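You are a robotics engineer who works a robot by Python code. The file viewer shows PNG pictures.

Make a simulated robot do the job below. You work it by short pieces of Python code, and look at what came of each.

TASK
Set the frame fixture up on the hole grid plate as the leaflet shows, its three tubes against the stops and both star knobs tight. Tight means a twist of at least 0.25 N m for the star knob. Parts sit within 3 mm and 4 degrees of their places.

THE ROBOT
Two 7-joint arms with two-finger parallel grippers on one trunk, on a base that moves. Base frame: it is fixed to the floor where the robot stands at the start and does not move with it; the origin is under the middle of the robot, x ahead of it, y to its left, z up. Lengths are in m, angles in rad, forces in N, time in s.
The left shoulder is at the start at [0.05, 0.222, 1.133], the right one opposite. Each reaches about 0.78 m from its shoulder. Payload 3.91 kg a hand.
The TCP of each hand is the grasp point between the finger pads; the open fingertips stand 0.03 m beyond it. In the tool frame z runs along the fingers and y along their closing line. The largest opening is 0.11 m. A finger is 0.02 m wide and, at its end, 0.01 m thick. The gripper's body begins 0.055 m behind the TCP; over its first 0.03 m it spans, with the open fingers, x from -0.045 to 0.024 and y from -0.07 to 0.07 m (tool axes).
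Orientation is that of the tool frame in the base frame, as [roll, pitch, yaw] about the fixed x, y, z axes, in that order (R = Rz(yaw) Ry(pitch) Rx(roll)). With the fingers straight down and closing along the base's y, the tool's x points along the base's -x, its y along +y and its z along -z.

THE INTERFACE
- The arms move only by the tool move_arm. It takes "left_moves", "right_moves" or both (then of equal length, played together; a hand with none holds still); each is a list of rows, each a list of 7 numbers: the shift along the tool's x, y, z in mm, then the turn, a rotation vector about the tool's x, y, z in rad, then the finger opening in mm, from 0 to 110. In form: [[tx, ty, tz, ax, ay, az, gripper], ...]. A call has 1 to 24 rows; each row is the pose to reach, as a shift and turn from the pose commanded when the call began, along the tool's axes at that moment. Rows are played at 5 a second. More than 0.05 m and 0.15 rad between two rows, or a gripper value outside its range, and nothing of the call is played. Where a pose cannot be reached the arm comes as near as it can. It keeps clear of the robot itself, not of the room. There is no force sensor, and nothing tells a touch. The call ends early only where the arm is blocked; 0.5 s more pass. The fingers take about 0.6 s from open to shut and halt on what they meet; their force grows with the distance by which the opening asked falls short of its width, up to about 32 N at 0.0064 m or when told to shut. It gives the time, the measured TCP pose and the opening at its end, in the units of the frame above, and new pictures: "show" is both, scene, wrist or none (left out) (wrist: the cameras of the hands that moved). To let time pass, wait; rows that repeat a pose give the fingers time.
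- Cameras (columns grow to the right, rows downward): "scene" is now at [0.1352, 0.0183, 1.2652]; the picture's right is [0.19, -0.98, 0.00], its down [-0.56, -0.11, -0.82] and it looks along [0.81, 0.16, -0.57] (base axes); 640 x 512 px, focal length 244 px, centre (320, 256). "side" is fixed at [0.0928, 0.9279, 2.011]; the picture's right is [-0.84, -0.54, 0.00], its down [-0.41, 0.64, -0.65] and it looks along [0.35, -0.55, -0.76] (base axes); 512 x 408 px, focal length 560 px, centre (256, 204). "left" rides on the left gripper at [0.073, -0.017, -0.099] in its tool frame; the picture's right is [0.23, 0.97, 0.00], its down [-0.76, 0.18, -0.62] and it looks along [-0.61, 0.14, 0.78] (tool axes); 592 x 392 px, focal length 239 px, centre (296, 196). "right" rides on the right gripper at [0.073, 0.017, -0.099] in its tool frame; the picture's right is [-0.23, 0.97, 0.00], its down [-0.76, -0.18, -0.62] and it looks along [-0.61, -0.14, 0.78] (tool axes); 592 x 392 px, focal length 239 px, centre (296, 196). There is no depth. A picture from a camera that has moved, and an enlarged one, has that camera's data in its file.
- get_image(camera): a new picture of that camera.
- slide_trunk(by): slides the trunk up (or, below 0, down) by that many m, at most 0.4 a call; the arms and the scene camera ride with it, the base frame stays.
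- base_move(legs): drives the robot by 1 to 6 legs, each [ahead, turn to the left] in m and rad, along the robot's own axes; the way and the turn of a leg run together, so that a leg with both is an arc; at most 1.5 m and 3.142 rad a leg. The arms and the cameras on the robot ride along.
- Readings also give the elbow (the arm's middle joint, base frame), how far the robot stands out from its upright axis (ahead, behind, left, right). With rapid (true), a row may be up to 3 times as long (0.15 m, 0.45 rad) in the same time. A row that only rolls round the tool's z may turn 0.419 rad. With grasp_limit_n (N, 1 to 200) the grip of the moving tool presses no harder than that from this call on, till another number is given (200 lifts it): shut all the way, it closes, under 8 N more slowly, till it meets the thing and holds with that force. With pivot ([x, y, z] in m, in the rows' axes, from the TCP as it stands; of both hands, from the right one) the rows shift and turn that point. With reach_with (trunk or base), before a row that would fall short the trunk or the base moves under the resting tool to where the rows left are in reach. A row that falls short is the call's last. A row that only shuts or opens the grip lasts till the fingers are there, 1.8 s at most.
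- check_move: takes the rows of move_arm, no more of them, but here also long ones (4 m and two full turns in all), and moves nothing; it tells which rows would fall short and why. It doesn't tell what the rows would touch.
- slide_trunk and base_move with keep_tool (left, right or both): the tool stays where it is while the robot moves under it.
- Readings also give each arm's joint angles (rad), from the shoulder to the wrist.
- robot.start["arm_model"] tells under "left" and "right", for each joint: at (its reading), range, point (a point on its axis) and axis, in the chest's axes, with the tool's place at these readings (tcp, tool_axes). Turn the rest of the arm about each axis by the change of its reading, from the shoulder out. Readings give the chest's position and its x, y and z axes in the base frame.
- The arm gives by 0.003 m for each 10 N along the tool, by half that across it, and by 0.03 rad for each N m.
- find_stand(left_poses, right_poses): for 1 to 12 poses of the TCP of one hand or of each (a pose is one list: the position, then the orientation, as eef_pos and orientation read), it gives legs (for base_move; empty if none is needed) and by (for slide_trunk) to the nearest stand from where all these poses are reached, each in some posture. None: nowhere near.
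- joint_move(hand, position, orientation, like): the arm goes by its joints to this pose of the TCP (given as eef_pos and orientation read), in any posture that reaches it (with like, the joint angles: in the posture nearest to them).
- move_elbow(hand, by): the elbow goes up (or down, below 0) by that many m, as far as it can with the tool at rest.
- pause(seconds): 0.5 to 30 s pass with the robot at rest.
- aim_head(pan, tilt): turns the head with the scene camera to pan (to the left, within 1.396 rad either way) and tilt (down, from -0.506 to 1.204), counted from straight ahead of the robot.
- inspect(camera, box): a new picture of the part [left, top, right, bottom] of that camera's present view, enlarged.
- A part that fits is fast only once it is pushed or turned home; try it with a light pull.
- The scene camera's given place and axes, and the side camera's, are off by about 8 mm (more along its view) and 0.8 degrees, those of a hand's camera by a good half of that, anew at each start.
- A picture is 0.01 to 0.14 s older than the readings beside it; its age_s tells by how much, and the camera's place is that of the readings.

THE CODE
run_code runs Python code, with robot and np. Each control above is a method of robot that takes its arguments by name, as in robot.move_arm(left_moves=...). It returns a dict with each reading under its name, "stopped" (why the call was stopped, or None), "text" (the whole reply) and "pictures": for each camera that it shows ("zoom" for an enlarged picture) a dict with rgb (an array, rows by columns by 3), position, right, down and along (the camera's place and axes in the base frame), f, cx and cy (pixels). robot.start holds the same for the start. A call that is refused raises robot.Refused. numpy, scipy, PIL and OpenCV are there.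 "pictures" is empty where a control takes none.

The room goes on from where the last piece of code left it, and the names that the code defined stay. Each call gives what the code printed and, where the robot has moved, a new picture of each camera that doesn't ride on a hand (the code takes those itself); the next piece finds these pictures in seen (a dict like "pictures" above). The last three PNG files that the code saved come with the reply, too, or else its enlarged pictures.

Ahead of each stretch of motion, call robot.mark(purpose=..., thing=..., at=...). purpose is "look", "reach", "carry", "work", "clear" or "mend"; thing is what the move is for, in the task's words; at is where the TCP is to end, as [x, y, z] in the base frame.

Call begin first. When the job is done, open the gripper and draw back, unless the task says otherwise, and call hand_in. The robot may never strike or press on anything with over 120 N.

Request:
begin()

```text
The code runs in /workdir/runs/start0.
time: 0.0
left_eef_pos: [0.3089, 0.2602, 1.1894]
left_orientation: [-3.14, 0.002, -3.141]
left_opening: 0.1099
left_joint angles: [-0.099, 2.288, 0.656, 1.962, -0.719, 1.67, -2.419]
left_elbow: [0.0855, 0.4388, 1.3333]
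right_eef_pos: [0.3958, -0.0806, 1.1747]
right_orientation: [-3.141, 0.0, 3.141]
right_opening: 0.1101
right_joint angles: [1.918, 0.414, -1.244, 1.59, -1.21, 2.011, -1.831]
right_elbow: [0.3105, -0.323, 1.2336]
trunk travel left (down, up): [-0.375, 0.107]
robot x, y, heading: [0.0057, 0.0009, 0.001]
stands out: [0.44, 0.293, 0.513, 0.392]
chest position: [0.0003, 0.0001, 1.1335]
chest axes: [[1.0, 0.0, 0.0], [0.0, 1.0, 0.0], [0.0, 0.0, 1.0]]
head pan, tilt: [0.19, 0.602]
at 0 s; pictures: scene, side
```

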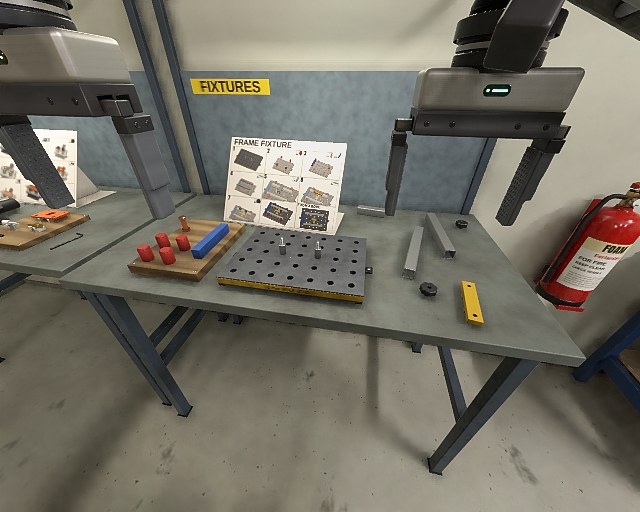

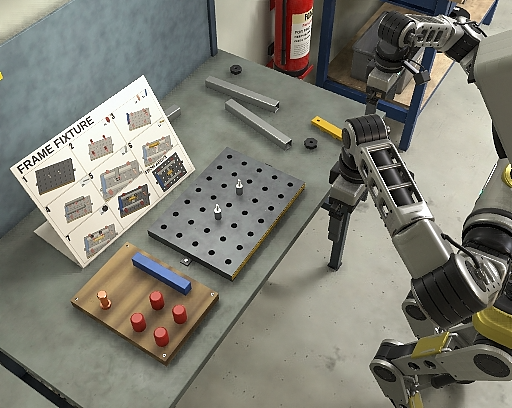

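```python
r=robot.inspect(camera="scene", box=[215,130,355,240])
print(r['text'])
r=robot.inspect(camera="side", box=[5,70,200,270])
print(r['text'])
print(robot.start.keys())
print(robot.start['arm_model'])
```

```text
4.57 times; it has an f, cx and cy of its own
2.04 times; it has an f, cx and cy of its own
dict_keys(['stopped', 'text', 'time', 'left_eef_pos', 'left_orientation', 'left_opening', 'left_joint angles', 'left_elbow', 'right_eef_pos', 'right_orientation', 'right_opening', 'right_joint angles', 'right_elbow', 'trunk travel left (down, up)', 'robot x, y, heading', 'stands out', 'chest position', 'chest axes', 'head pan, tilt', 'pictures', 'arm_model'])
{'left': {'at': [-0.10036, 2.28865, 0.65624, 1.96175, -0.71855, 1.6708, -2.41903], 'range': [[-1.15192, 2.96706], [-0.40143, 2.56563], [-2.56563, 2.56563], [0.03491, 2.51327], [-2.86234, 2.86234], [-2.00713, 2.00713], [-3.00197, 3.00197]], 'point': [[0.05, 0.1578, 0.0], [0.05, 0.2222, 0.0], [0.0559, 0.2895, 0.0584], [0.0863, 0.4384, 0.2023], [0.1626, 0.3886, 0.2265], [0.3088, 0.2597, 0.2461], [0.3088, 0.2597, 0.1911]], 'axis': [[0.0, -1.0, 0.0], [0.995, 0.0, -0.1002], [-0.0659, -0.7533, -0.6544], [0.5473, 0.5211, -0.6549], [-0.7463, 0.6581, -0.1], [0.6614, 0.7501, 0.0001], [-0.0002, 0.0, 1.0]], 'slides': [False, False, False, False, False, False, False], 'tcp': [0.3088, 0.2597, 0.0561], 'tool_axes': [[-1.0, 0.0, -0.0002], [0.0, 1.0, 0.0], [0.0002, 0.0, -1.0]]}, 'right': {'at': [1.91899, 0.41364, -1.24459, 1.58912, -1.20899, 2.00992, -1.83068], 'range': [[-1.15192, 2.96706], [-0.40143, 2.56563], [-2.56563, 2.56563], [0.03491, 2.51327], [-2.86234, 2.86234], [-2.00713, 2.00713], [-3.00197, 3.00197]], 'point': [[0.05, -0.1578, 0.0], [0.05, -0.2222, 0.0], [0.1268, -0.2581, 0.0279], [0.3111, -0.3245, 0.1016], [0.3499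, -0.2516, 0.1472], [0.3954, -0.0803, 0.2305], [0.3954, -0.0803, 0.1755]], 'axis': [[0.0, -1.0, 0.0], [0.3412, 0.0, -0.94], [0.8608, -0.4019, 0.3124], [-0.4442, -0.2935, 0.8465], [0.2326, 0.8746, 0.4253], [-0.9664, 0.257, 0.0], [0.0, 0.0001, -1.0]], 'slides': [False, False, False, False, False, False, False], 'tcp': [0.3954, -0.0803, 0.0405], 'tool_axes': [[-1.0, 0.0001, 0.0], [0.0001, 1.0, 0.0001], [0.0, 0.0001, -1.0]]}}
at 0 s; pictures: 002_zoom.png, 003_zoom.png
```

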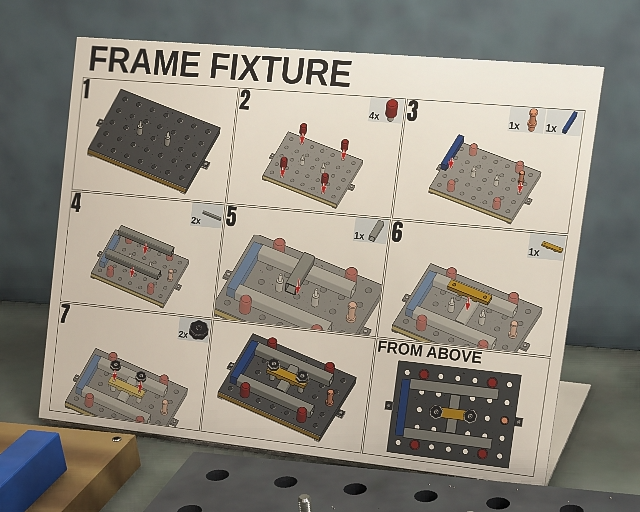

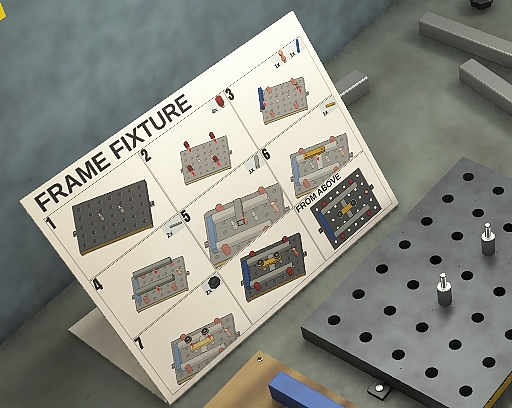

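```python
from PIL import Image
def zoom(cam, box, name=None, scale=1):
    r=robot.inspect(camera=cam, box=[int(b) for b in box])
    p=r['pictures']['zoom']
    if name:
        im=Image.fromarray(p['rgb'])
        if scale!=1: im=im.resize((int(im.width*scale),int(im.height*scale)),Image.LANCZOS)
        im.save(name)
    return p
z1=zoom('scene',[290,195,345,239],'a.png',1.6)
z2=zoom('scene',[260,143,345,205],'b.png',1.6)
z3=zoom('scene',[222,170,302,234],'c.png',1.6)
print({k:v for k,v in z1.items() if k!='rgb'}, z1['rgb'].shape)
```

```text
{'position': array([0.1352, 0.0183, 1.2652]), 'right': array([ 0.1893, -0.9819,  0.    ]), 'down': array([-0.5555, -0.1071, -0.8246]), 'along': array([ 0.8097,  0.1561, -0.5658]), 'f': 2840.5, 'cx': 349.1, 'cy': 709.8, 'age_s': 0.037} (512, 640, 3)
at 0 s; pictures: a.png, b.png, c.png
```

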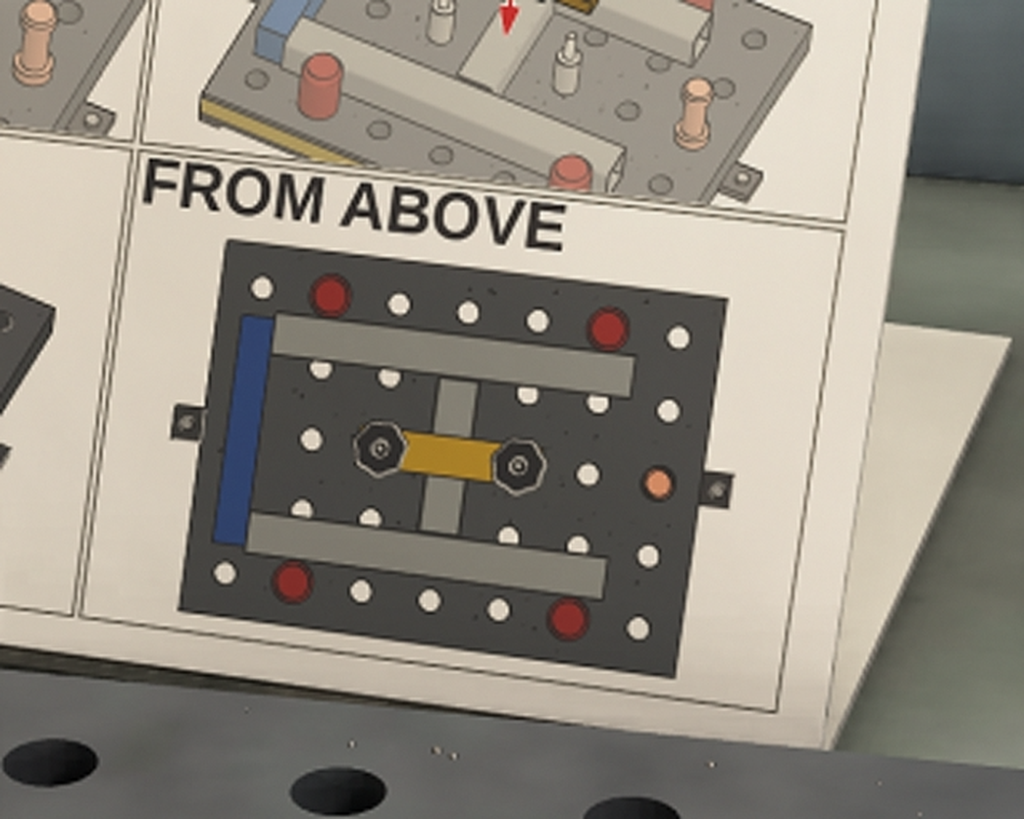

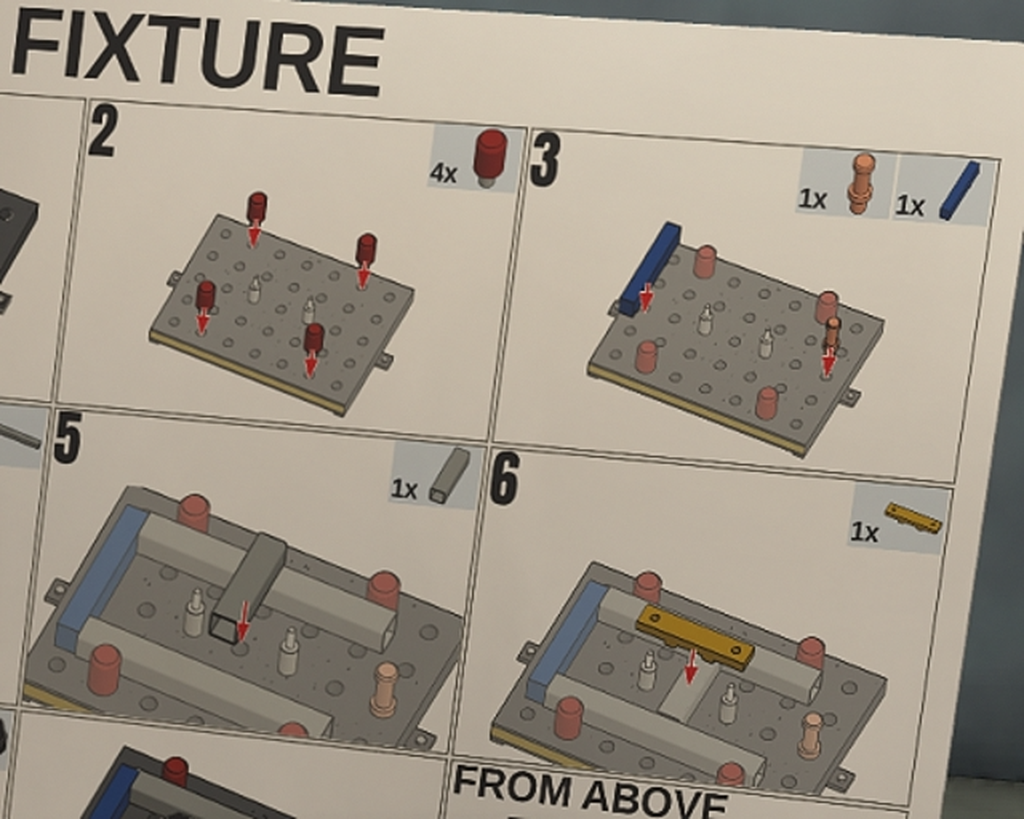

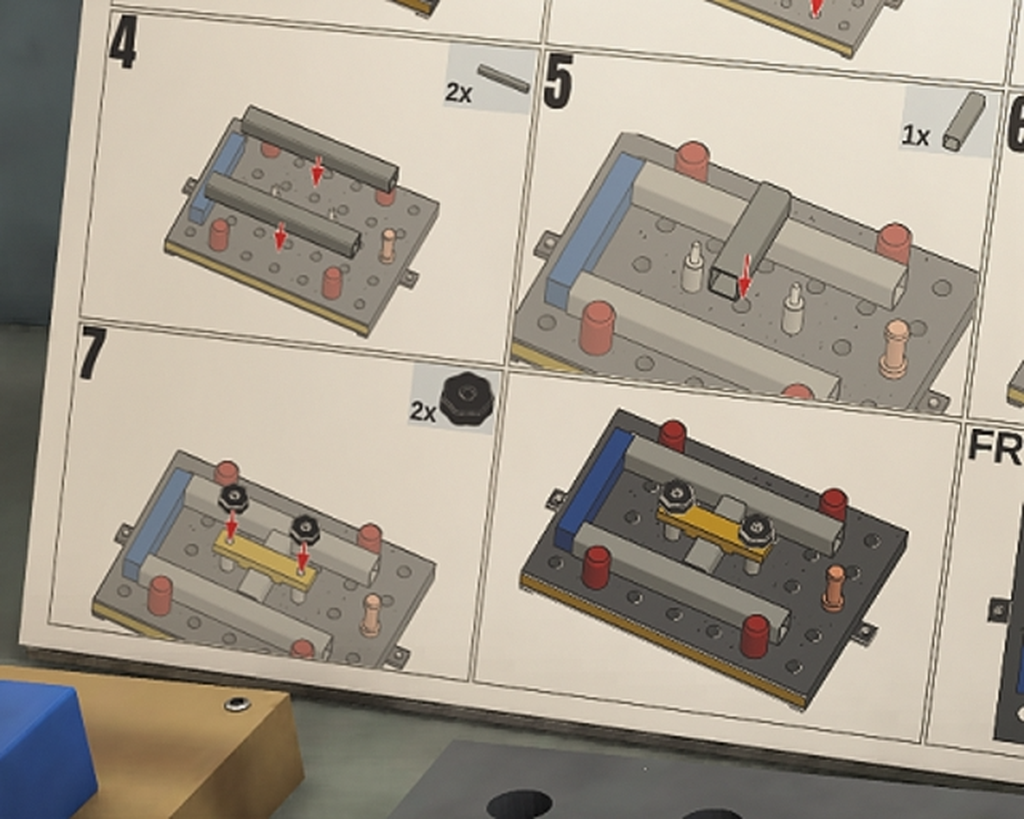

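```python
z1=zoom('scene',[120,200,250,290],'a.png',1.6)
z2=zoom('scene',[210,210,380,310],'b.png',1.6)
z3=zoom('scene',[350,195,500,330],'c.png',1.6)
```

```text
at 0 s; pictures: a.png, b.png, c.png
```

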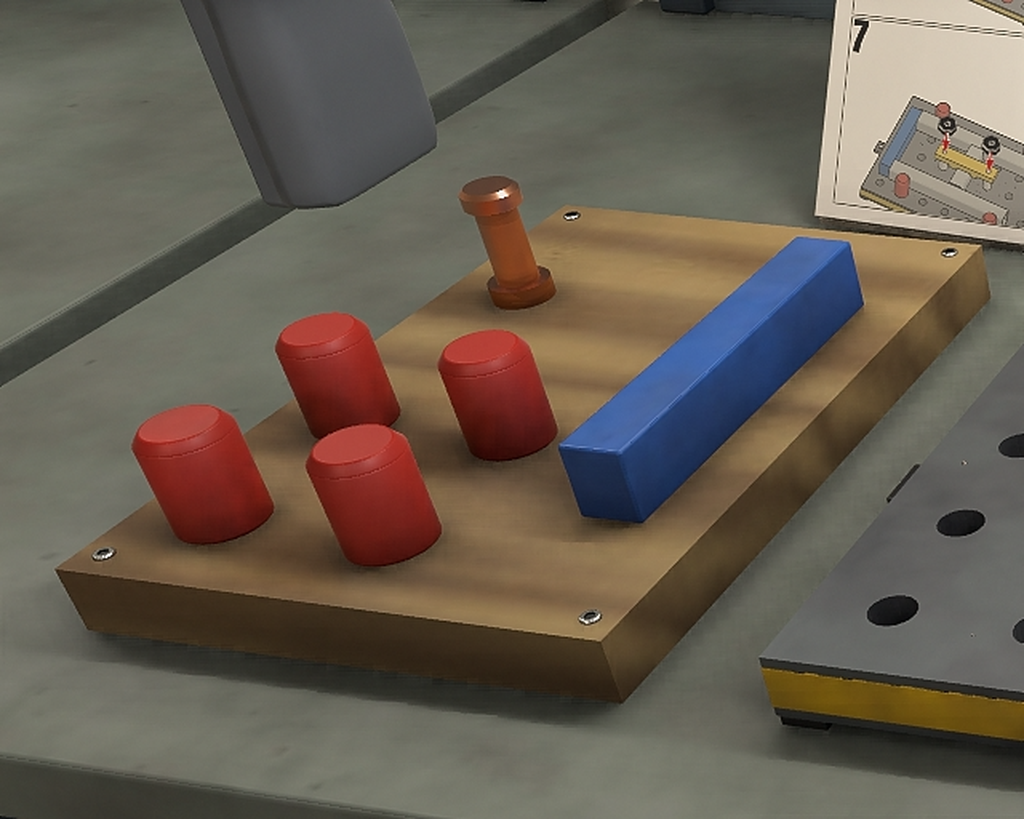

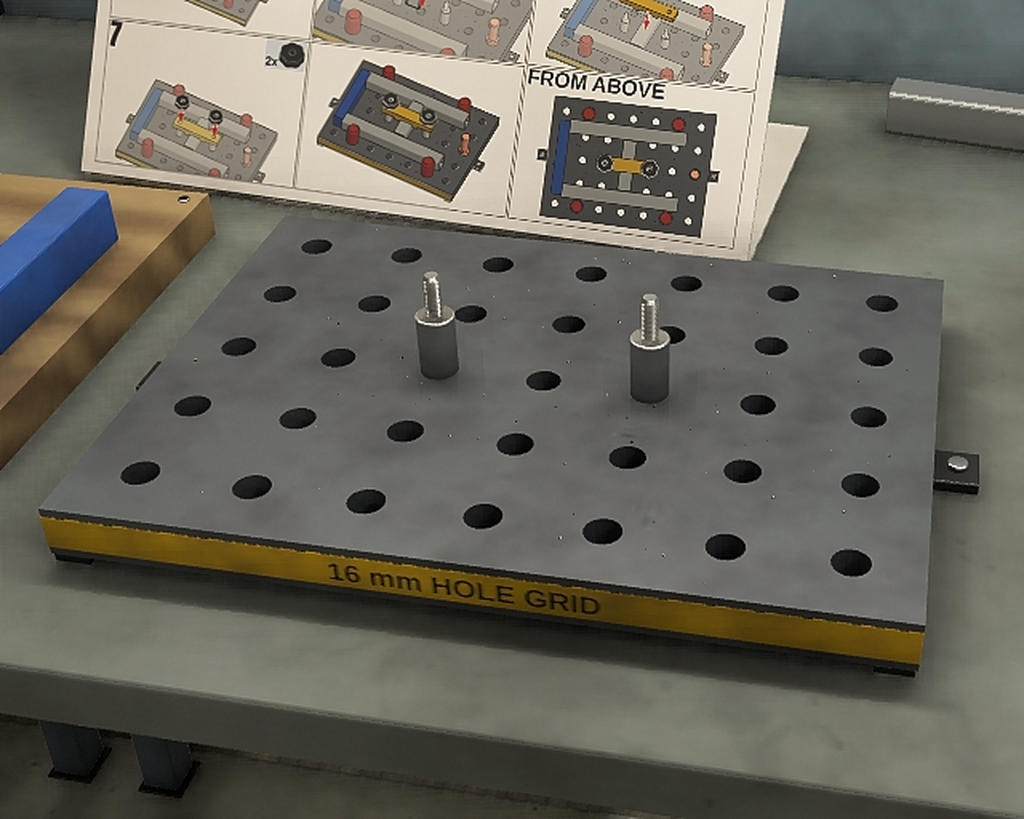

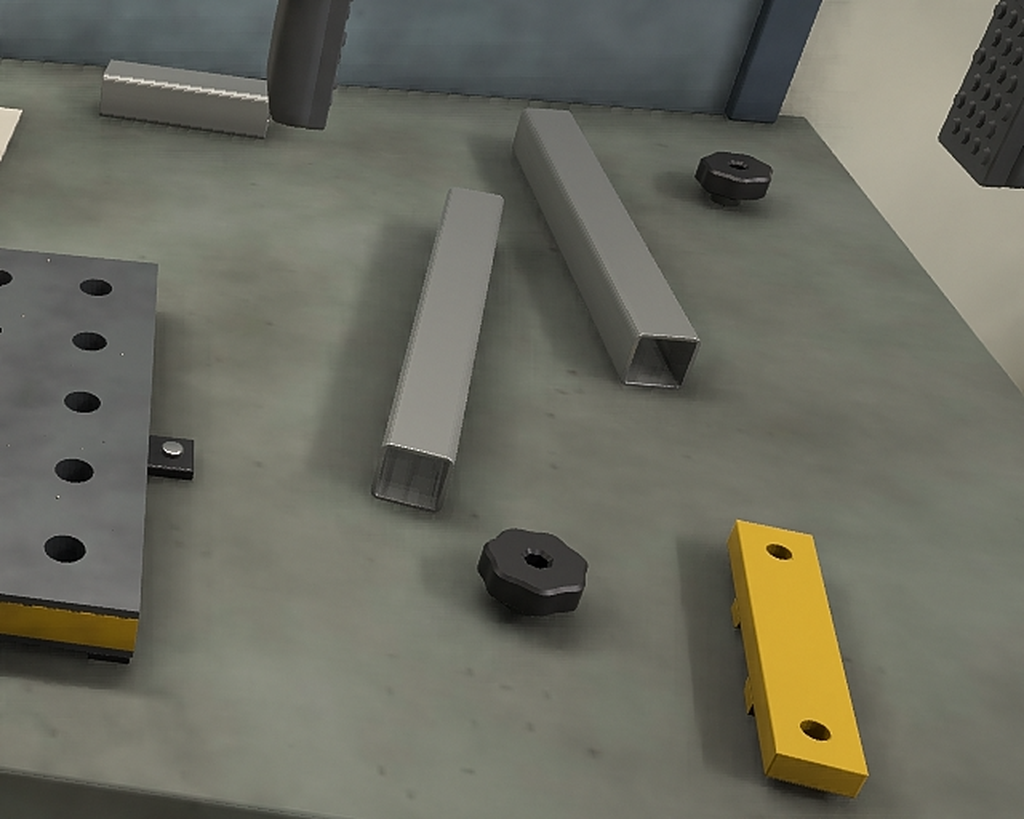

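```python
z1=zoom('side',[65,235,225,370],'a.png',2)
z2=zoom('side',[140,140,315,285],'b.png',2)
z3=zoom('side',[160,50,350,160],'c.png',2)
```

```text
at 0 s; pictures: a.png, b.png, c.png
```

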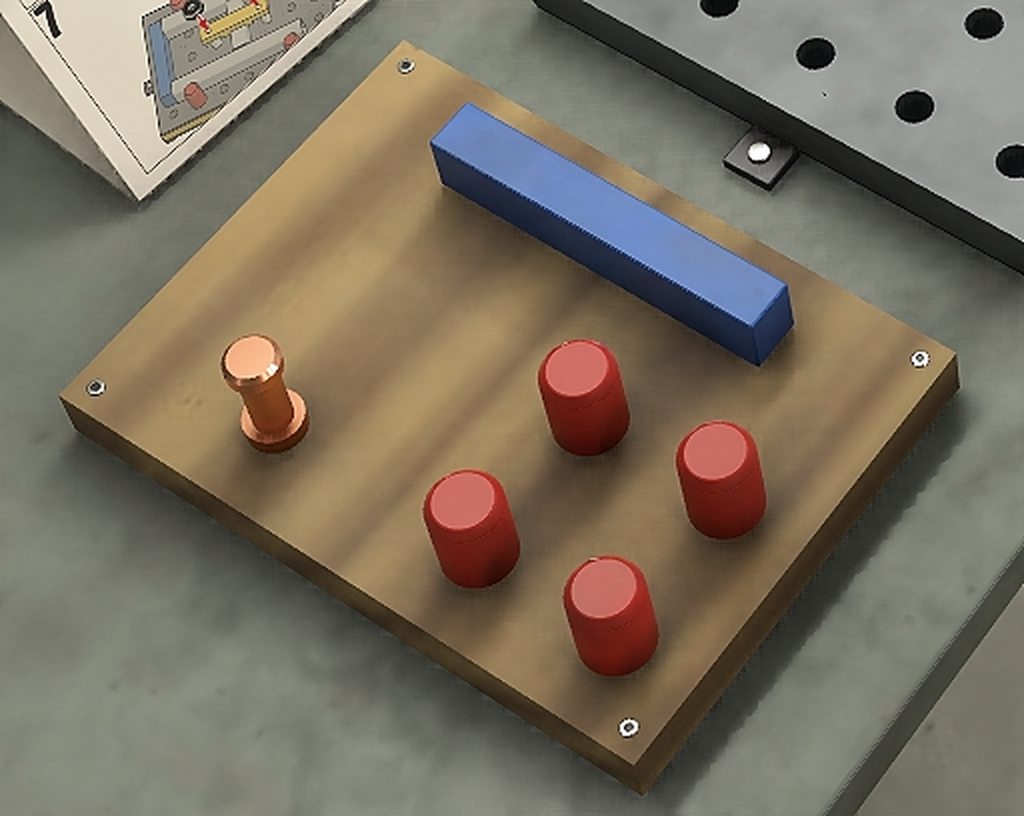

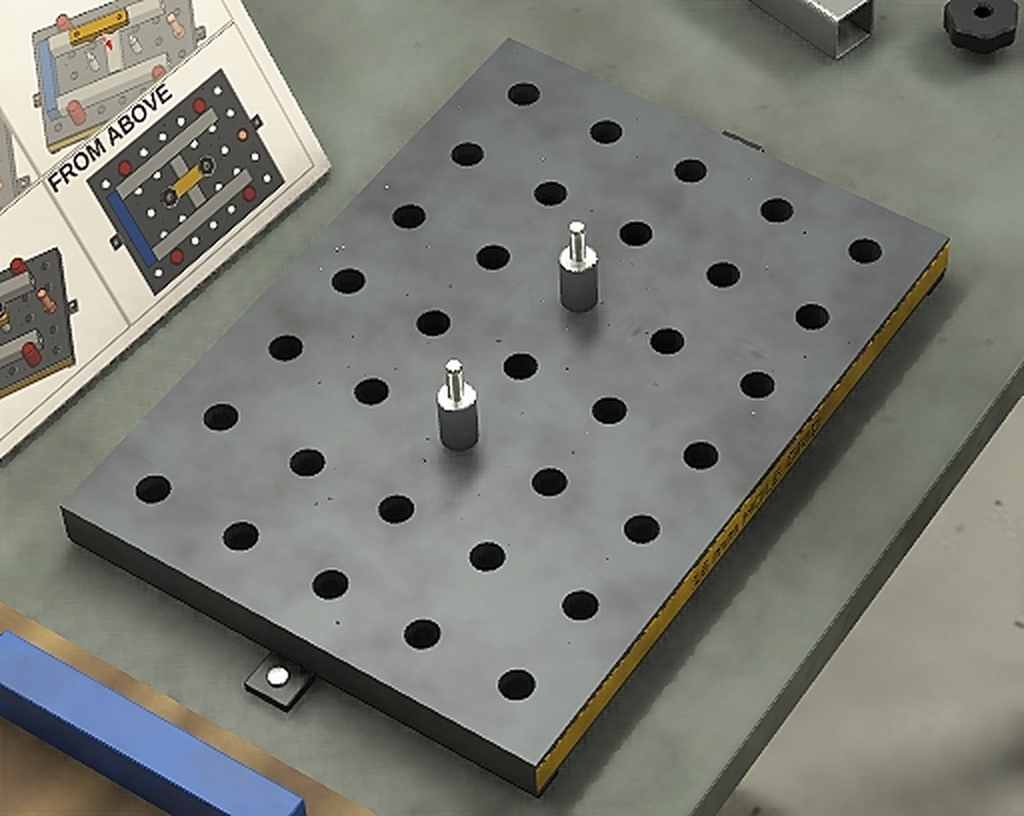

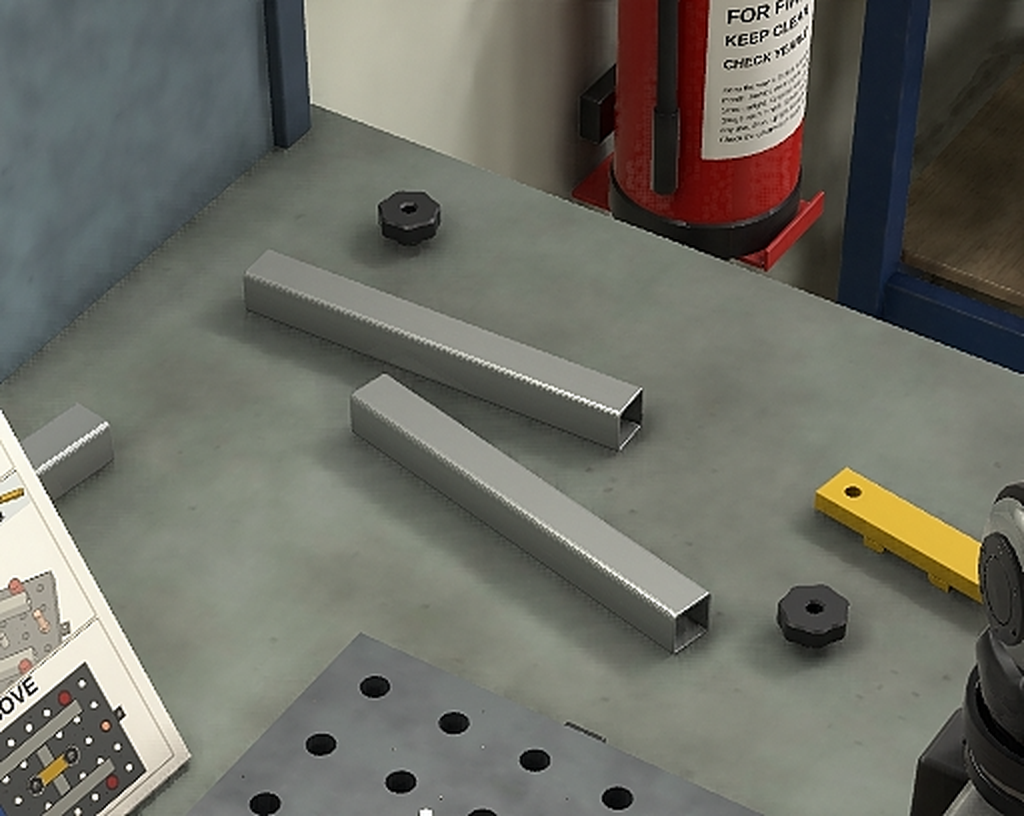

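```python
import cv2, scipy
from scipy.optimize import least_squares
from scipy.spatial.transform import Rotation as Rot
np.set_printoptions(precision=4, suppress=True, linewidth=160)
def ray(p,u,v):
    d=np.array(p['along'])+np.array(p['right'])*(u-p['cx'])/p['f']+np.array(p['down'])*(v-p['cy'])/p['f']
    return np.array(p['position']), d/np.linalg.norm(d)
def proj(p,X):
    X=np.asarray(X,float)-np.array(p['position'])
    z=X@np.array(p['along'])
    return np.stack([p['cx']+p['f']*(X@np.array(p['right']))/z, p['cy']+p['f']*(X@np.array(p['down']))/z],-1)
def onz(p,u,v,z):
    o,d=ray(p,u,v); return o+d*(z-o[2])/d[2]
def tri(obs):
    A=np.zeros((3,3));b=np.zeros(3)
    for p,u,v in obs:
        o,d=ray(p,u,v);M=np.eye(3)-np.outer(d,d);A+=M;b+=M@o
    X=np.linalg.solve(A,b)
    res=[np.linalg.norm(np.cross(X-ray(p,u,v)[0],ray(p,u,v)[1])) for p,u,v in obs]
    return X,res
def blobs(p,thr=35,amin=30,amax=3000):
    g=cv2.cvtColor(p['rgb'],cv2.COLOR_RGB2GRAY)
    g=cv2.GaussianBlur(g,(0,0),0.7)
    m=(g<thr).astype(np.uint8)
    cs,_=cv2.findContours(m,cv2.RETR_EXTERNAL,cv2.CHAIN_APPROX_NONE)
    out=[]
    for c in cs:
        a=cv2.contourArea(c)
        if amin<a<amax and len(c)>=8:
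            (x,y),(w,h),ang=cv2.fitEllipse(c)
            if abs(a/(np.pi*w*h/4)-1)<0.1: out.append((x,y,w,h,ang))
    return np.array(out)
zs=zoom('scene',[210,210,380,310]); zd=zoom('side',[140,140,315,285])
bs=blobs(zs,55); bd=blobs(zd,55)
print(len(bs),len(bd)); print(bs); print(bd)
print({k:v for k,v in zs.items() if k!='rgb'}); print({k:v for k,v in zd.items() if k!='rgb'})
l=robot.get_image(camera='left'); r=robot.get_image(camera='right')
print(l.keys())
Image.fromarray(l['pictures']['left']['rgb']).save('a.png');Image.fromarray(r['pictures']['right']['rgb']).save('b.png')
print({k:v for k,v in l['pictures']['left'].items() if k!='rgb'})
```

```text
35 34
[[289.8228 367.8667   9.4472  12.9707 115.9297]
 [531.6139 351.5029  15.3094  24.358   97.6392]
 [453.0032 341.5532  15.1551  23.9262  93.2495]
 [376.337  331.9147  14.5465  23.7482  88.6264]
 [301.4211 322.3347  14.3111  23.2214  84.9791]
 [228.4462 313.1208  13.769   23.4581  81.7704]
 [157.0043 304.1556  13.1658  23.7096  78.7924]
 [537.4199 302.9721  13.5622  22.4623  96.6842]
 [ 87.2838 295.3766  12.4771  23.7955  77.0958]
 [463.7639 294.3287  13.1823  22.2457  92.6805]
 [391.8585 285.6254  13.1016  22.0861  89.3936]
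 [321.5825 277.2658  12.3729  21.8238  85.2943]
 [252.9941 269.1126  12.0375  22.0394  83.6727]
 [542.4877 260.4431  11.3001  21.4622  96.124 ]
 [185.7242 261.1986  11.6286  21.5024  80.9626]
 [119.9735 253.4986  10.8528  22.2107  79.8595]
 [473.3494 252.5678  11.3636  20.9955  92.3601]
 [339.3216 237.6463  11.0319  20.2024  86.8588]
 [546.9514 222.8897  10.0794  19.8588  96.4804]
 [211.0049 223.2822  10.4373  20.4773  82.1502]
 [481.5378 215.9331  10.1794  19.4469  93.5202]
 [149.0749 216.207    9.7163  20.7081  80.8053]
 [355.1968 202.4546   9.4102  19.7126  87.7237]
 [293.9804 195.8361   9.3005  18.7725  85.6628]
 [550.898  189.3678   9.101   18.489   95.9908]
 [233.4693 189.5606   8.9685  19.2607  84.4826]
 [489.1899 183.1802   8.7596  18.2483  93.6957]
 [174.5884 183.3284   8.7043  19.2695  82.4263]
 [428.6011 176.9645   8.4933  18.1432  90.4648]
 [369.2429 171.019    8.2588  18.1661  88.2364]
 [310.9506 165.0659   8.2157  18.3167  87.7728]
 [253.7253 159.391    7.6494  18.0626  86.206 ]
 [197.5927 153.7559   7.7008  17.358   84.4499]
 [405.4977 105.0765   6.8579   7.2723  93.2187]
 [377.474  101.1274   6.8867   7.8251   8.6556]]
[[257.9097 341.9934  14.0761  16.7946  82.276 ]
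 [210.8395 316.5747  13.2481  16.7058  82.2585]
 [289.8509 302.4246  13.1763  16.5871  86.7322]
 [164.8573 291.7488  12.9524  16.4489  81.4089]
 [243.1479 277.9663  12.4873  16.2109  85.169 ]
 [119.9745 267.7166  12.7562  16.5385  78.27  ]
 [320.3199 264.022   12.5113  16.4349  91.1227]
 [197.7447 254.1174  12.463   16.3378  84.4165]
 [ 76.2495 244.086   12.2403  16.4248  78.1927]
 [274.2258 240.734   12.4245  16.2211  88.6188]
 [153.2765 230.998   12.2841  15.8807  81.6624]
 [349.9627 227.3394  12.1148  16.3866  91.1768]
 [109.9852 208.2098  11.9532  16.1781  80.9489]
 [304.297  204.8718  12.1595  15.7535  91.538 ]
 [185.3965 195.3812  11.4764  15.7381  84.9471]
 [378.2547 192.0142  12.0605  15.805   92.4089]
 [259.6759 182.6685  11.6561  15.6298  87.6034]
 [142.5    173.5     11.2459  15.5313  82.2791]
 [333.2504 170.3615  11.4062  15.7608  89.266 ]
 [216.3146 161.3317  11.2545  15.6064  85.8015]
 [405.521  157.9245  11.3619  15.4507  91.9876]
 [173.7405 140.1987  10.8577  15.2828  85.5801]
 [361.316  137.      10.6432  15.5091  90.    ]
 [246.1113 128.2457  10.9119  15.1488  87.5198]
 [432.1418 125.1767  10.8515  15.0668  92.9707]
 [317.5259 116.406   10.91    15.1021  89.2943]
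 [204.1217 107.928   10.4592  14.8384  86.6689]
 [387.9175 104.8901  10.5494  14.8469  91.9848]
 [274.8181  96.2669  10.4619  14.9045  89.0841]
 [345.      85.      10.3719  14.6185  90.    ]
 [233.1686  76.827   10.2595  14.7916  87.8878]
 [302.6661  65.6735   9.8929  14.9286  89.7562]
 [261.3096  46.6481   9.847   14.7519  87.2196]
 [491.3193   5.163    6.2121   9.276   93.4902]]
{'position': array([0.1352, 0.0183, 1.2652]), 'right': array([ 0.1893, -0.9819,  0.    ]), 'down': array([-0.5555, -0.1071, -0.8246]), 'along': array([ 0.8097,  0.1561, -0.5658]), 'f': 919.0, 'cx': 414.1, 'cy': 240.9, 'age_s': 0.037}
{'position': array([0.0928, 0.9279, 2.011 ]), 'right': array([-0.8398, -0.5428,  0.    ]), 'down': array([-0.4126,  0.6383, -0.6499]), 'along': array([ 0.3528, -0.5458, -0.76  ]), 'f': 1577.1, 'cx': 336.2, 'cy': 180.1, 'age_s': 0.046}
dict_keys(['stopped', 'text', 'taken', 'pictures'])
{'position': array([0.2354, 0.2414, 1.2874]), 'right': array([-0.2264,  0.974 , -0.0001]), 'down': array([0.7615, 0.1771, 0.6235]), 'along': array([ 0.6073,  0.1411, -0.7818]), 'f': 239.3, 'cx': 296.0, 'cy': 196.0, 'age_s': 0.023}
at 0 s; pictures: a.png, b.png
```

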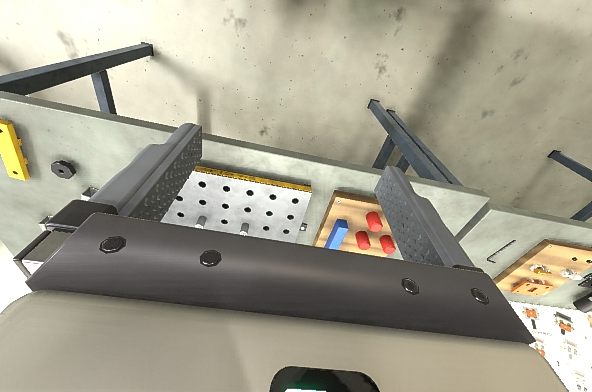

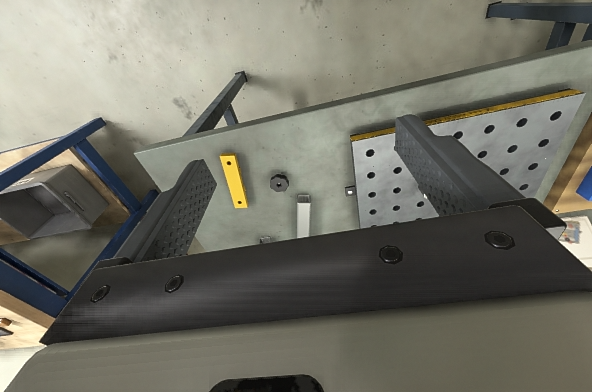

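```python
def assign(b, corners, tol=4):
    # corners: dict (c,r)->(u,v)
    src=np.array(list(corners.keys()),np.float32); dst=np.array(list(corners.values()),np.float32)
    H,_=cv2.findHomography(src,dst)
    out={}
    for c in range(7):
        for r in range(5):
            q=H@np.array([c,r,1.]);q=q[:2]/q[2]
            d=np.linalg.norm(b[:,:2]-q,axis=1); i=d.argmin()
            if d[i]<tol: out[(c,r)]=b[i,:2].copy()
    return out
hs=assign(bs,{(0,0):(197.6,153.8),(6,0):(550.9,189.4),(0,4):(87.3,295.4),(6,4):(531.6,351.5)})
hd=assign(bd,{(0,0):(76.2,244.1),(6,0):(261.3,46.6),(0,4):(257.9,342),(6,4):(432.1,125.2)})
print(len(hs),len(hd))
P={}
for k in hs:
    if k in hd:
        X,res=tri([(zs,*hs[k]),(zd,*hd[k])]);P[k]=X
        print(k,X,np.round(res,4))
A=np.array([[1,k[0],k[1]] for k in P]);B=np.array(list(P.values()))
co=np.linalg.lstsq(A,B,rcond=None)[0];print(co,np.linalg.norm(co[1]),np.linalg.norm(co[2]))
```

```text
32 33
(0, 0) [0.7623 0.3202 0.8951] [0.0038 0.0038]
(0, 1) [0.7131 0.3198 0.8952] [0.0035 0.0035]
(0, 2) [0.6638 0.3191 0.8954] [0.0032 0.0032]
(0, 3) [0.6144 0.3187 0.8956] [0.003 0.003]
(0, 4) [0.5652 0.3182 0.8958] [0.0027 0.0027]
(1, 0) [0.7626 0.2712 0.8951] [0.0041 0.0041]
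(1, 1) [0.7132 0.2708 0.8953] [0.0039 0.0039]
(1, 2) [0.6638 0.2702 0.8956] [0.0036 0.0036]
(1, 3) [0.6146 0.2698 0.8958] [0.0033 0.0033]
(1, 4) [0.5653 0.2693 0.8961] [0.003 0.003]
(2, 0) [0.7628 0.2222 0.8952] [0.0045 0.0045]
(2, 1) [0.7135 0.2216 0.8954] [0.0042 0.0042]
(2, 3) [0.6148 0.2208 0.896 ] [0.0037 0.0037]
(2, 4) [0.5655 0.2203 0.8964] [0.0034 0.0034]
(3, 0) [0.7632 0.1732 0.8951] [0.0049 0.0049]
(3, 1) [0.7136 0.1728 0.8955] [0.0046 0.0046]
(3, 2) [0.6643 0.1724 0.8959] [0.0045 0.0045]
(3, 3) [0.6148 0.172  0.8963] [0.0041 0.0041]
(3, 4) [0.5654 0.1715 0.8968] [0.0038 0.0038]
(4, 0) [0.7633 0.1243 0.8953] [0.0053 0.0053]
(4, 3) [0.6149 0.1232 0.8966] [0.0045 0.0045]
(4, 4) [0.5656 0.1228 0.897 ] [0.0042 0.0042]
(5, 0) [0.7638 0.0753 0.8952] [0.0057 0.0057]
(5, 1) [0.7142 0.0751 0.8957] [0.0056 0.0056]
(5, 2) [0.6646 0.0747 0.8963] [0.0052 0.0052]
(5, 3) [0.6149 0.0744 0.8969] [0.005 0.005]
(5, 4) [0.5658 0.0742 0.8973] [0.0047 0.0047]
(6, 0) [0.7642 0.0264 0.8952] [0.0062 0.0062]
(6, 1) [0.7145 0.0261 0.8957] [0.0059 0.0059]
(6, 2) [0.6647 0.0259 0.8964] [0.0057 0.0057]
(6, 3) [0.6154 0.0258 0.8969] [0.0054 0.0054]
(6, 4) [0.5657 0.0256 0.8978] [0.005 0.005]
[[ 0.7626  0.3199  0.8946]
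 [ 0.0002 -0.0489  0.0002]
 [-0.0494 -0.0004  0.0004]] 0.04887287018615713 0.049418958046808945
at 0 s; pictures: none, as the robot has not moved
```

```python
zl=zoom('left',[150,150,330,260],'a.png',1.6); zr=zoom('right',[340,80,592,230],'b.png',1.6)
bl=blobs(zl,80); br=blobs(zr,70)
print(bl);print(br)
print({k:v for k,v in zl.items() if k!='rgb'}, zl['rgb'].shape)
print(robot.start['text'])
```

```text
[[447.569  283.0855  13.7678  19.9411  92.2622]
 [381.5242 272.4413  13.5443  21.0329  95.9397]
 [244.3848 250.8702  13.9787  21.5024 103.1025]
 [461.556  235.4789  15.1793  21.1774  92.2736]
 [100.6899 227.9417  14.5158  23.3996 110.6266]
 [391.8254 223.6319  15.2541  21.1733  96.475 ]
 [320.755  211.7986  15.7133  22.2251 101.708 ]
 [247.4431 199.4861  15.8943  22.7035 106.361 ]
 [172.5156 186.7995  15.8933  23.9724 109.1823]
 [477.1196 182.5085  16.8576  21.9742  88.8425]
 [403.7132 169.3718  17.1067  22.505   96.9432]
 [328.3757 156.0301  17.4935  23.0641 102.6857]
 [250.9312 142.203   17.711   24.16   107.2596]
 [171.6873 128.2247  17.8031  25.174  111.3373]
 [256.7708  92.6294   7.3633  14.6191  93.8952]]
[[ 76.98   329.4606  10.8439  16.5273  74.3055]
 [131.9976 320.3346  10.8557  16.9862  70.5611]
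 [188.4549 311.1166  10.982   18.2796  67.775 ]
 [ 75.0015 288.9435  12.1719  17.2711  73.5783]
 [133.3349 278.7024  12.2846  18.6144  68.2863]
 [431.5832 271.1147  10.7003  23.152   62.6473]
 [ 72.7348 243.1759  13.586   18.5429  68.6722]
 [385.1683 234.6516  12.5015  23.2221  61.0953]
 [134.8222 231.5856  13.9795  19.7449  64.1475]
 [453.0046 222.9626  12.3724  24.774   61.383 ]
 [333.6897 194.5432  13.8481  23.9976  58.7799]
 [ 70.3134 191.1321  15.4698  20.0881  62.7068]
 [404.5427 181.3399  13.5209  25.2539  58.2522]
 [477.883  167.5902  13.7804  27.5839  58.354 ]
 [350.4326 134.9167  15.5454  26.5227  54.169 ]
 [426.8582 119.6979  15.4209  28.245   55.0275]
 [506.3481 103.7328  15.0873  30.7492  54.9897]]
{'position': array([0.2354, 0.2414, 1.2874]), 'right': array([-0.2264,  0.974 , -0.0001]), 'down': array([0.7615, 0.1771, 0.6235]), 'along': array([ 0.6073,  0.1411, -0.7818]), 'f': 787.0, 'cx': 480.2, 'cy': 166.4, 'age_s': 0.023} (392, 592, 3)
time: 0.0
left_eef_pos: [0.3089, 0.2602, 1.1894]
left_orientation: [-3.14, 0.002, -3.141]
left_opening: 0.1099
left_joint angles: [-0.099, 2.288, 0.656, 1.962, -0.719, 1.67, -2.419]
left_elbow: [0.0855, 0.4388, 1.3333]
right_eef_pos: [0.3958, -0.0806, 1.1747]
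right_orientation: [-3.141, 0.0, 3.141]
right_opening: 0.1101
right_joint angles: [1.918, 0.414, -1.244, 1.59, -1.21, 2.011, -1.831]
right_elbow: [0.3105, -0.323, 1.2336]
trunk travel left (down, up): [-0.375, 0.107]
robot x, y, heading: [0.0057, 0.0009, 0.001]
stands out: [0.44, 0.293, 0.513, 0.392]
chest position: [0.0003, 0.0001, 1.1335]
chest axes: [[1.0, 0.0, 0.0], [0.0, 1.0, 0.0], [0.0, 0.0, 1.0]]
head pan, tilt: [0.19, 0.602]
at 0 s; pictures: a.png, b.png
```

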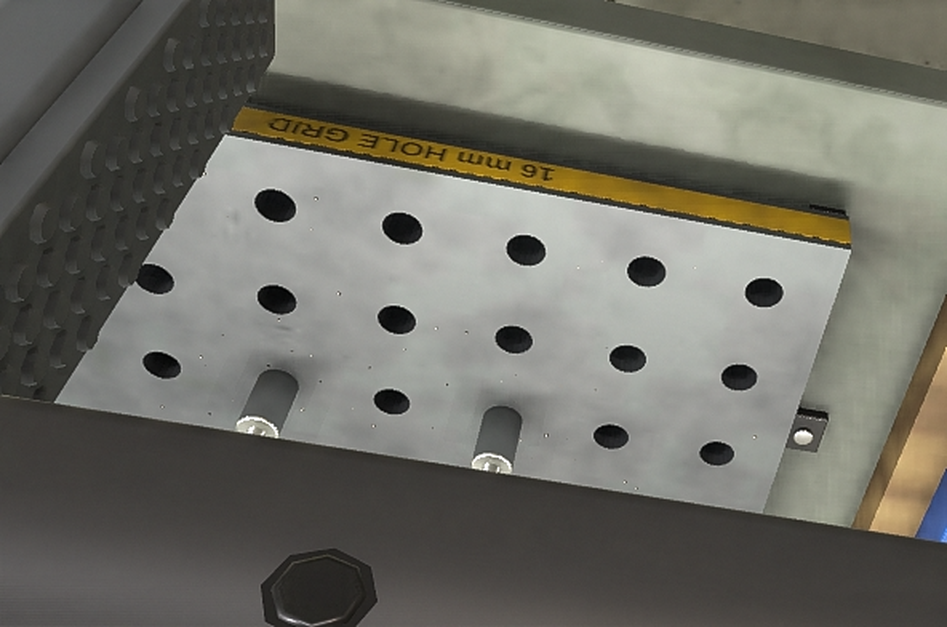

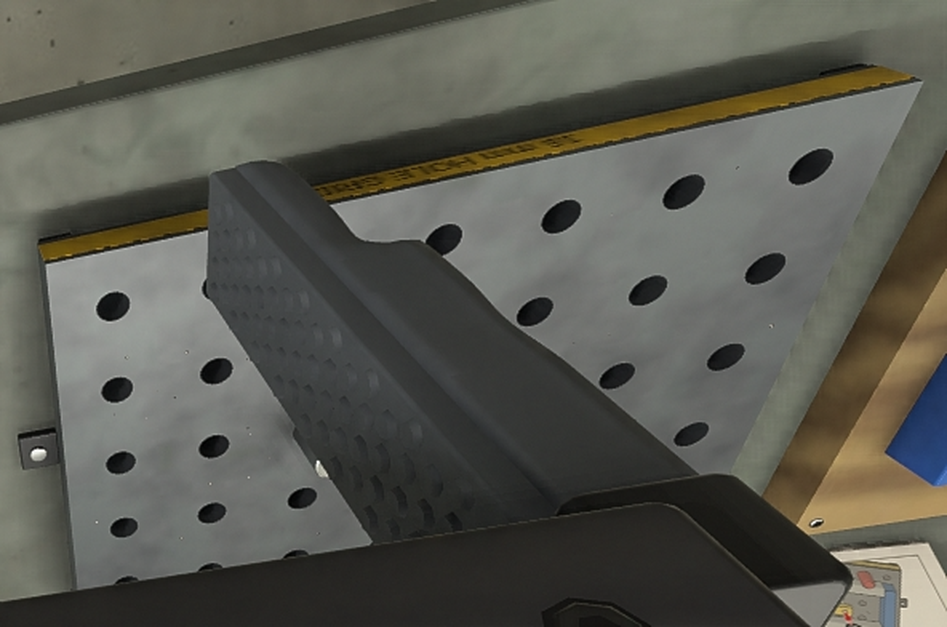

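```python
CAM={c:np.zeros(6) for c in ['scene','side','left','right']}
def meta(p): return {k:(np.array(v,float) if k in('position','right','down','along') else v) for k,v in p.items() if k!='rgb'}
def corr(p,cam,e=None):
    e=CAM[cam] if e is None else e
    R=np.stack([p['right'],p['down'],p['along']],1).astype(float)
    U,_,Vt=np.linalg.svd(R);R=U@Vt
    R2=R@Rot.from_rotvec(e[3:]).as_matrix()
    q=dict(p);q['position']=np.array(p['position'])+R@e[:3];q['right'],q['down'],q['along']=R2.T
    return q
PL=np.array([0.664,0.172,0.896,0.0])  # centre x,y, top z, yaw
def hole(c,r,pl=None,dz=0):
    pl=PL if pl is None else pl
    a=(2-np.asarray(r,float))*0.05;b=(3-np.asarray(c,float))*0.05
    cs,sn=np.cos(pl[3]),np.sin(pl[3])
    return np.stack([pl[0]+cs*a-sn*b,pl[1]+sn*a+cs*b,pl[2]+dz+0*a],-1)
def match(p,cam,b,tol=12):
    q=corr(p,cam);out={}
    for c in range(7):
        for r in range(5):
            if r==2 and c in(2,4): continue
            uv=proj(q,hole(c,r));d=np.linalg.norm(b[:,:2]+0.5-uv,axis=1);i=d.argmin()
            if d[i]<tol: out[(c,r)]=b[i,:2]+0.5
    return out
OBS=[('scene',meta(zs),{k:v+0.5 for k,v in hs.items()}),('side',meta(zd),{k:v+0.5 for k,v in hd.items()})]
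ml=match(zl,'left',bl,25);mr=match(zr,'right',br,22)
print(ml.keys(),mr.keys())
OBS+= [('left',meta(zl),ml),('right',meta(zr),mr)]
def BA(verbose=True):
    global PL
    cams=list(CAM)
    n=len(OBS)
    def f(x):
        pl=x[:4];res=[]
        for i,c in enumerate(cams):
            e=x[4+6*i:10+6*i]
            s=np.array([.005,.005,.008,.009,.009,.009]) if c in('scene','side') else np.array([.003,.003,.004,.005,.005,.005])
            res.append(e/s)
        for j,(c,p,m) in enumerate(OBS):
            i=cams.index(c);e=x[4+6*i:10+6*i]; ej=x[28+6*j:34+6*j]
            res.append(ej/np.array([.0003,.0003,.0003,.001,.001,.001]))
            q=corr(p,c,e+ej);ks=np.array(list(m.keys()));uv=np.array(list(m.values()))
            res.append(((proj(q,hole(ks[:,0],ks[:,1],pl))-uv)/0.5).ravel())
        return np.concatenate(res)
    x0=np.concatenate([PL]+[CAM[c] for c in cams]+[np.zeros(6*n)])
    s=least_squares(f,x0,x_scale=1e-3,loss='soft_l1',f_scale=2)
    PL=s.x[:4].copy()
    for i,c in enumerate(cams):CAM[c]=s.x[4+6*i:10+6*i].copy()
    cov=np.linalg.inv(s.jac.T@s.jac);sd=np.sqrt(np.diag(cov))
    if verbose:
        print('PL',PL,'sd',sd[:4])
        for i,c in enumerate(cams):print(c,CAM[c]*1000,sd[4+6*i:10+6*i]*1000)
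        for j,(c,p,m) in enumerate(OBS):
            q=corr(p,c,CAM[c]+s.x[28+6*j:34+6*j]);ks=np.array(list(m.keys()));uv=np.array(list(m.values()))
            print(c,len(m),'rms',np.sqrt(((proj(q,hole(ks[:,0],ks[:,1]))-uv)**2).mean()).round(2),(s.x[28+6*j:34+6*j]*1000).round(1))
BA()
```

```text
dict_keys([(0, 2), (0, 3), (0, 4), (1, 2), (1, 3), (1, 4), (2, 3), (2, 4), (3, 2), (3, 3), (3, 4), (4, 3), (4, 4), (5, 2)]) dict_keys([(0, 1), (0, 2), (1, 2), (1, 3), (2, 3), (2, 4), (4, 1), (5, 1), (5, 2), (5, 3), (6, 1), (6, 2), (6, 3), (6, 4)])
PL [0.664  0.1674 0.8794 0.0034] sd [0.0024 0.0023 0.0026 0.003 ]
scene [  3.4727   9.7792 -11.891   -0.5745   7.5554  -4.0171] [2.2687 2.4937 2.719  1.4971 2.8348 2.0567]
side [ 0.6591  2.2217 -6.1877 -6.2822  2.557   3.6345] [3.3561 3.015  2.8859 1.9141 2.4668 2.7615]
left [ 1.4439  0.5598 -0.9128  5.2758 -0.452  -0.7383] [2.1763 2.2801 2.7204 2.9792 2.9289 2.6279]
right [ 0.1876  3.2812  3.2821 -2.9596 -3.5027 -1.6307] [2.1038 2.4382 2.8237 2.6713 2.7244 2.5744]
scene 32 rms 0.07 [ 0.   0.  -0.  -0.   0.1 -0. ]
side 33 rms 0.07 [ 0.   0.  -0.  -0.1  0.   0. ]
left 14 rms 0.11 [ 0.   0.  -0.   0.2 -0.  -0. ]
right 14 rms 0.06 [ 0.   0.   0.  -0.1 -0.1 -0.1]
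at 0 s; pictures: none, as the robot has not moved
```

```python
sA=meta(zoom('scene',[120,200,250,290]));sB=meta(zs);sC=meta(zoom('scene',[350,195,500,330]))
dA=meta(zoom('side',[65,235,225,370]));dB=meta(zd);dC=meta(zoom('side',[160,50,350,160]))
def T2(s,a,d,b):
    X,res=tri([(corr(s,'scene'),a[0]/1.6,a[1]/1.6),(corr(d,'side'),b[0]/2,b[1]/2)]);return X,round(res[0]*1000,1)
pts={'redFL':(sA,(177,425),dA,(605,588)),'redFR':(sA,(351,446),dA,(717,452)),'redBL':(sA,(320,333),dA,(464,501)),'redBR':(sA,(480,349),dA,(579,370)),
'cu':(sA,(489,187),dA,(251,358)),
'blNL':(sA,(560,446),dA,(752,324)),'blNR':(sA,(623,451),dA,(787,282)),'blFL':(sA,(796,238),dA,(431,144)),'blFR':(sA,(849,241),dA,(469,103)),'blNLb':(sA,(582,516),dA,(759,365)),
'trNL':(sA,(56,570),dA,(639,764)),'trNR':(sA,(603,641),dA,(957,354)),'trFR':(sA,(983,245),dA,(404,41)),'trFL':(sA,(566,206),dA,(60,398)),'trNLb':(sA,(88,629),dA,(642,794)),
't1NL':(sC,(385,445),dC,(675,615)),'t1NR':(sC,(454,460),dC,(710,593)),'t1FL':(sC,(451,187),dC,(352,398)),'t1FR':(sC,(504,196),dC,(385,373)),'t1NLb':(sC,(373,495),dC,(676,652)),
't2NL':(sC,(638,335),dC,(620,412)),'t2NR':(sC,(699,338),dC,(643,388)),'t2FL':(sC,(524,110),dC,(245,273)),'t2FR':(sC,(571,111),dC,(269,250)),
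'k1':(sC,(538,557),dC,(814,607)),'k2':(sC,(738,164),dC,(409,208)),'stH':(sC,(779,551),dC,(852,491)),'stFL':(sC,(737,520),dC,(816,492)),'stFR':(sC,(812,534),dC,(848,467)),
'shNRb':(sC,(266,137),dC,(113,458)),
'studL':(sB,(431,275),dB,(455,366)),'studR':(sB,(650,298),dB,(577,228)),'shoulL':(sB,(434,316),dB,(457,396)),'shoulR':(sB,(650,338),dB,(578,258)),
'plNL':(sB,(39,510),dB,(536,765)),'plNR':(sB,(925,623),dB,(949,238))}
W={}
for k,v in pts.items():
    W[k],e=T2(*v);print(k,W[k],e)
q=corr(sC,'scene')
zt=W['t1NLb'][2]
for k,(u,v,z) in {'shFL':(110,61,W['t1NL'][2]),'shNL':(103,77,W['t1NL'][2]),'shNLb':(100,115,zt),'shNRb':(266,137,zt),'stH2':(815,730,W['stH'][2]),'stNR':(868,775,W['stH'][2]),'stNL':(776,754,W['stH'][2])}.items():
    W[k]=onz(q,u/1.6,v/1.6,z);print(k,W[k])
q=corr(meta(robot.start['pictures']['scene']),'scene')
for k,(u,v) in {'tabNR':(585,357),'tabNL':(62,280),'tabFR':(470,214),'leafBL':(224,221),'leafBR':(335,235)}.items(): print(k,onz(q,u,v,zt))
```

```text
redFL [0.5669 0.567  0.9177] 0.4
redFR [0.5671 0.5022 0.9174] 0.3
redBL [0.6325 0.567  0.9161] 0.3
redBR [0.632  0.5022 0.917 ] 0.0
cu [0.7327 0.5673 0.9269] 0.1
blNL [0.5938 0.4476 0.9074] 0.3
blNR [0.5945 0.4251 0.9073] 0.2
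blFL [0.7517 0.4495 0.9068] 0.1
blFR [0.7517 0.4264 0.9075] 0.3
blNLb [0.5935 0.4482 0.8787] 0.4
trNL [0.5315 0.6006 0.8779] 0.3
trNR [0.5334 0.4018 0.8771] 0.4
trFR [0.8133 0.4028 0.8772] 0.4
trFL [0.812  0.6031 0.877 ] 0.4
trNLb [0.5328 0.6018 0.8523] 0.3
t1NL [ 0.6573 -0.1123  0.8812] 0.9
t1NR [ 0.6511 -0.1392  0.8808] 0.2
t1FL [ 0.9086 -0.1696  0.8811] 0.8
t1FR [ 0.9049 -0.1979  0.8809] 0.2
t1NLb [ 0.6553 -0.112   0.855 ] 0.7
t2NL [ 0.7697 -0.2391  0.8818] 1.1
t2NR [ 0.7699 -0.2654  0.8825] 0.0
t2FL [ 1.0286 -0.2291  0.8807] 0.6
t2FR [ 1.0299 -0.2561  0.8812] 0.4
k1 [ 0.6008 -0.1658  0.8749] 0.3
k2 [ 0.9857 -0.3427  0.8756] 0.0
stH [ 0.6308 -0.265   0.8696] 0.3
stFL [ 0.6477 -0.2535  0.8697] 0.0
stFR [ 0.6416 -0.2798  0.8718] 0.1
shNRb [ 1.0143 -0.076   0.8538] 0.2
studL [0.6632 0.2174 0.9307] 0.1
studR [0.664  0.1176 0.9301] 0.1
shoulL [0.6632 0.2177 0.9093] 0.2
shoulR [0.6641 0.1176 0.9092] 0.1
plNL [0.5334 0.3465 0.8792] 0.3
plNR [ 0.5347 -0.0123  0.8802] 0.5
shFL [1.0518 0.0274 0.8812]
shNL [1.0245 0.0303 0.8812]
shNLb [1.0239 0.0298 0.855 ]
shNRb [ 1.012  -0.0759  0.855 ]
stH2 [ 0.5315 -0.2479  0.8696]
stNR [ 0.5135 -0.259   0.8696]
stNL [ 0.5173 -0.2311  0.8696]
tabNR [ 0.4766 -0.4265  0.855 ]
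tabNL [0.4703 0.7459 0.855 ]
tabFR [ 1.1147 -0.4128  0.855 ]
leafBL [0.8619 0.5115 0.855 ]
leafBR [0.8396 0.0928 0.855 ]
at 0 s; pictures: 020_zoom.png, 021_zoom.png, 022_zoom.png
```

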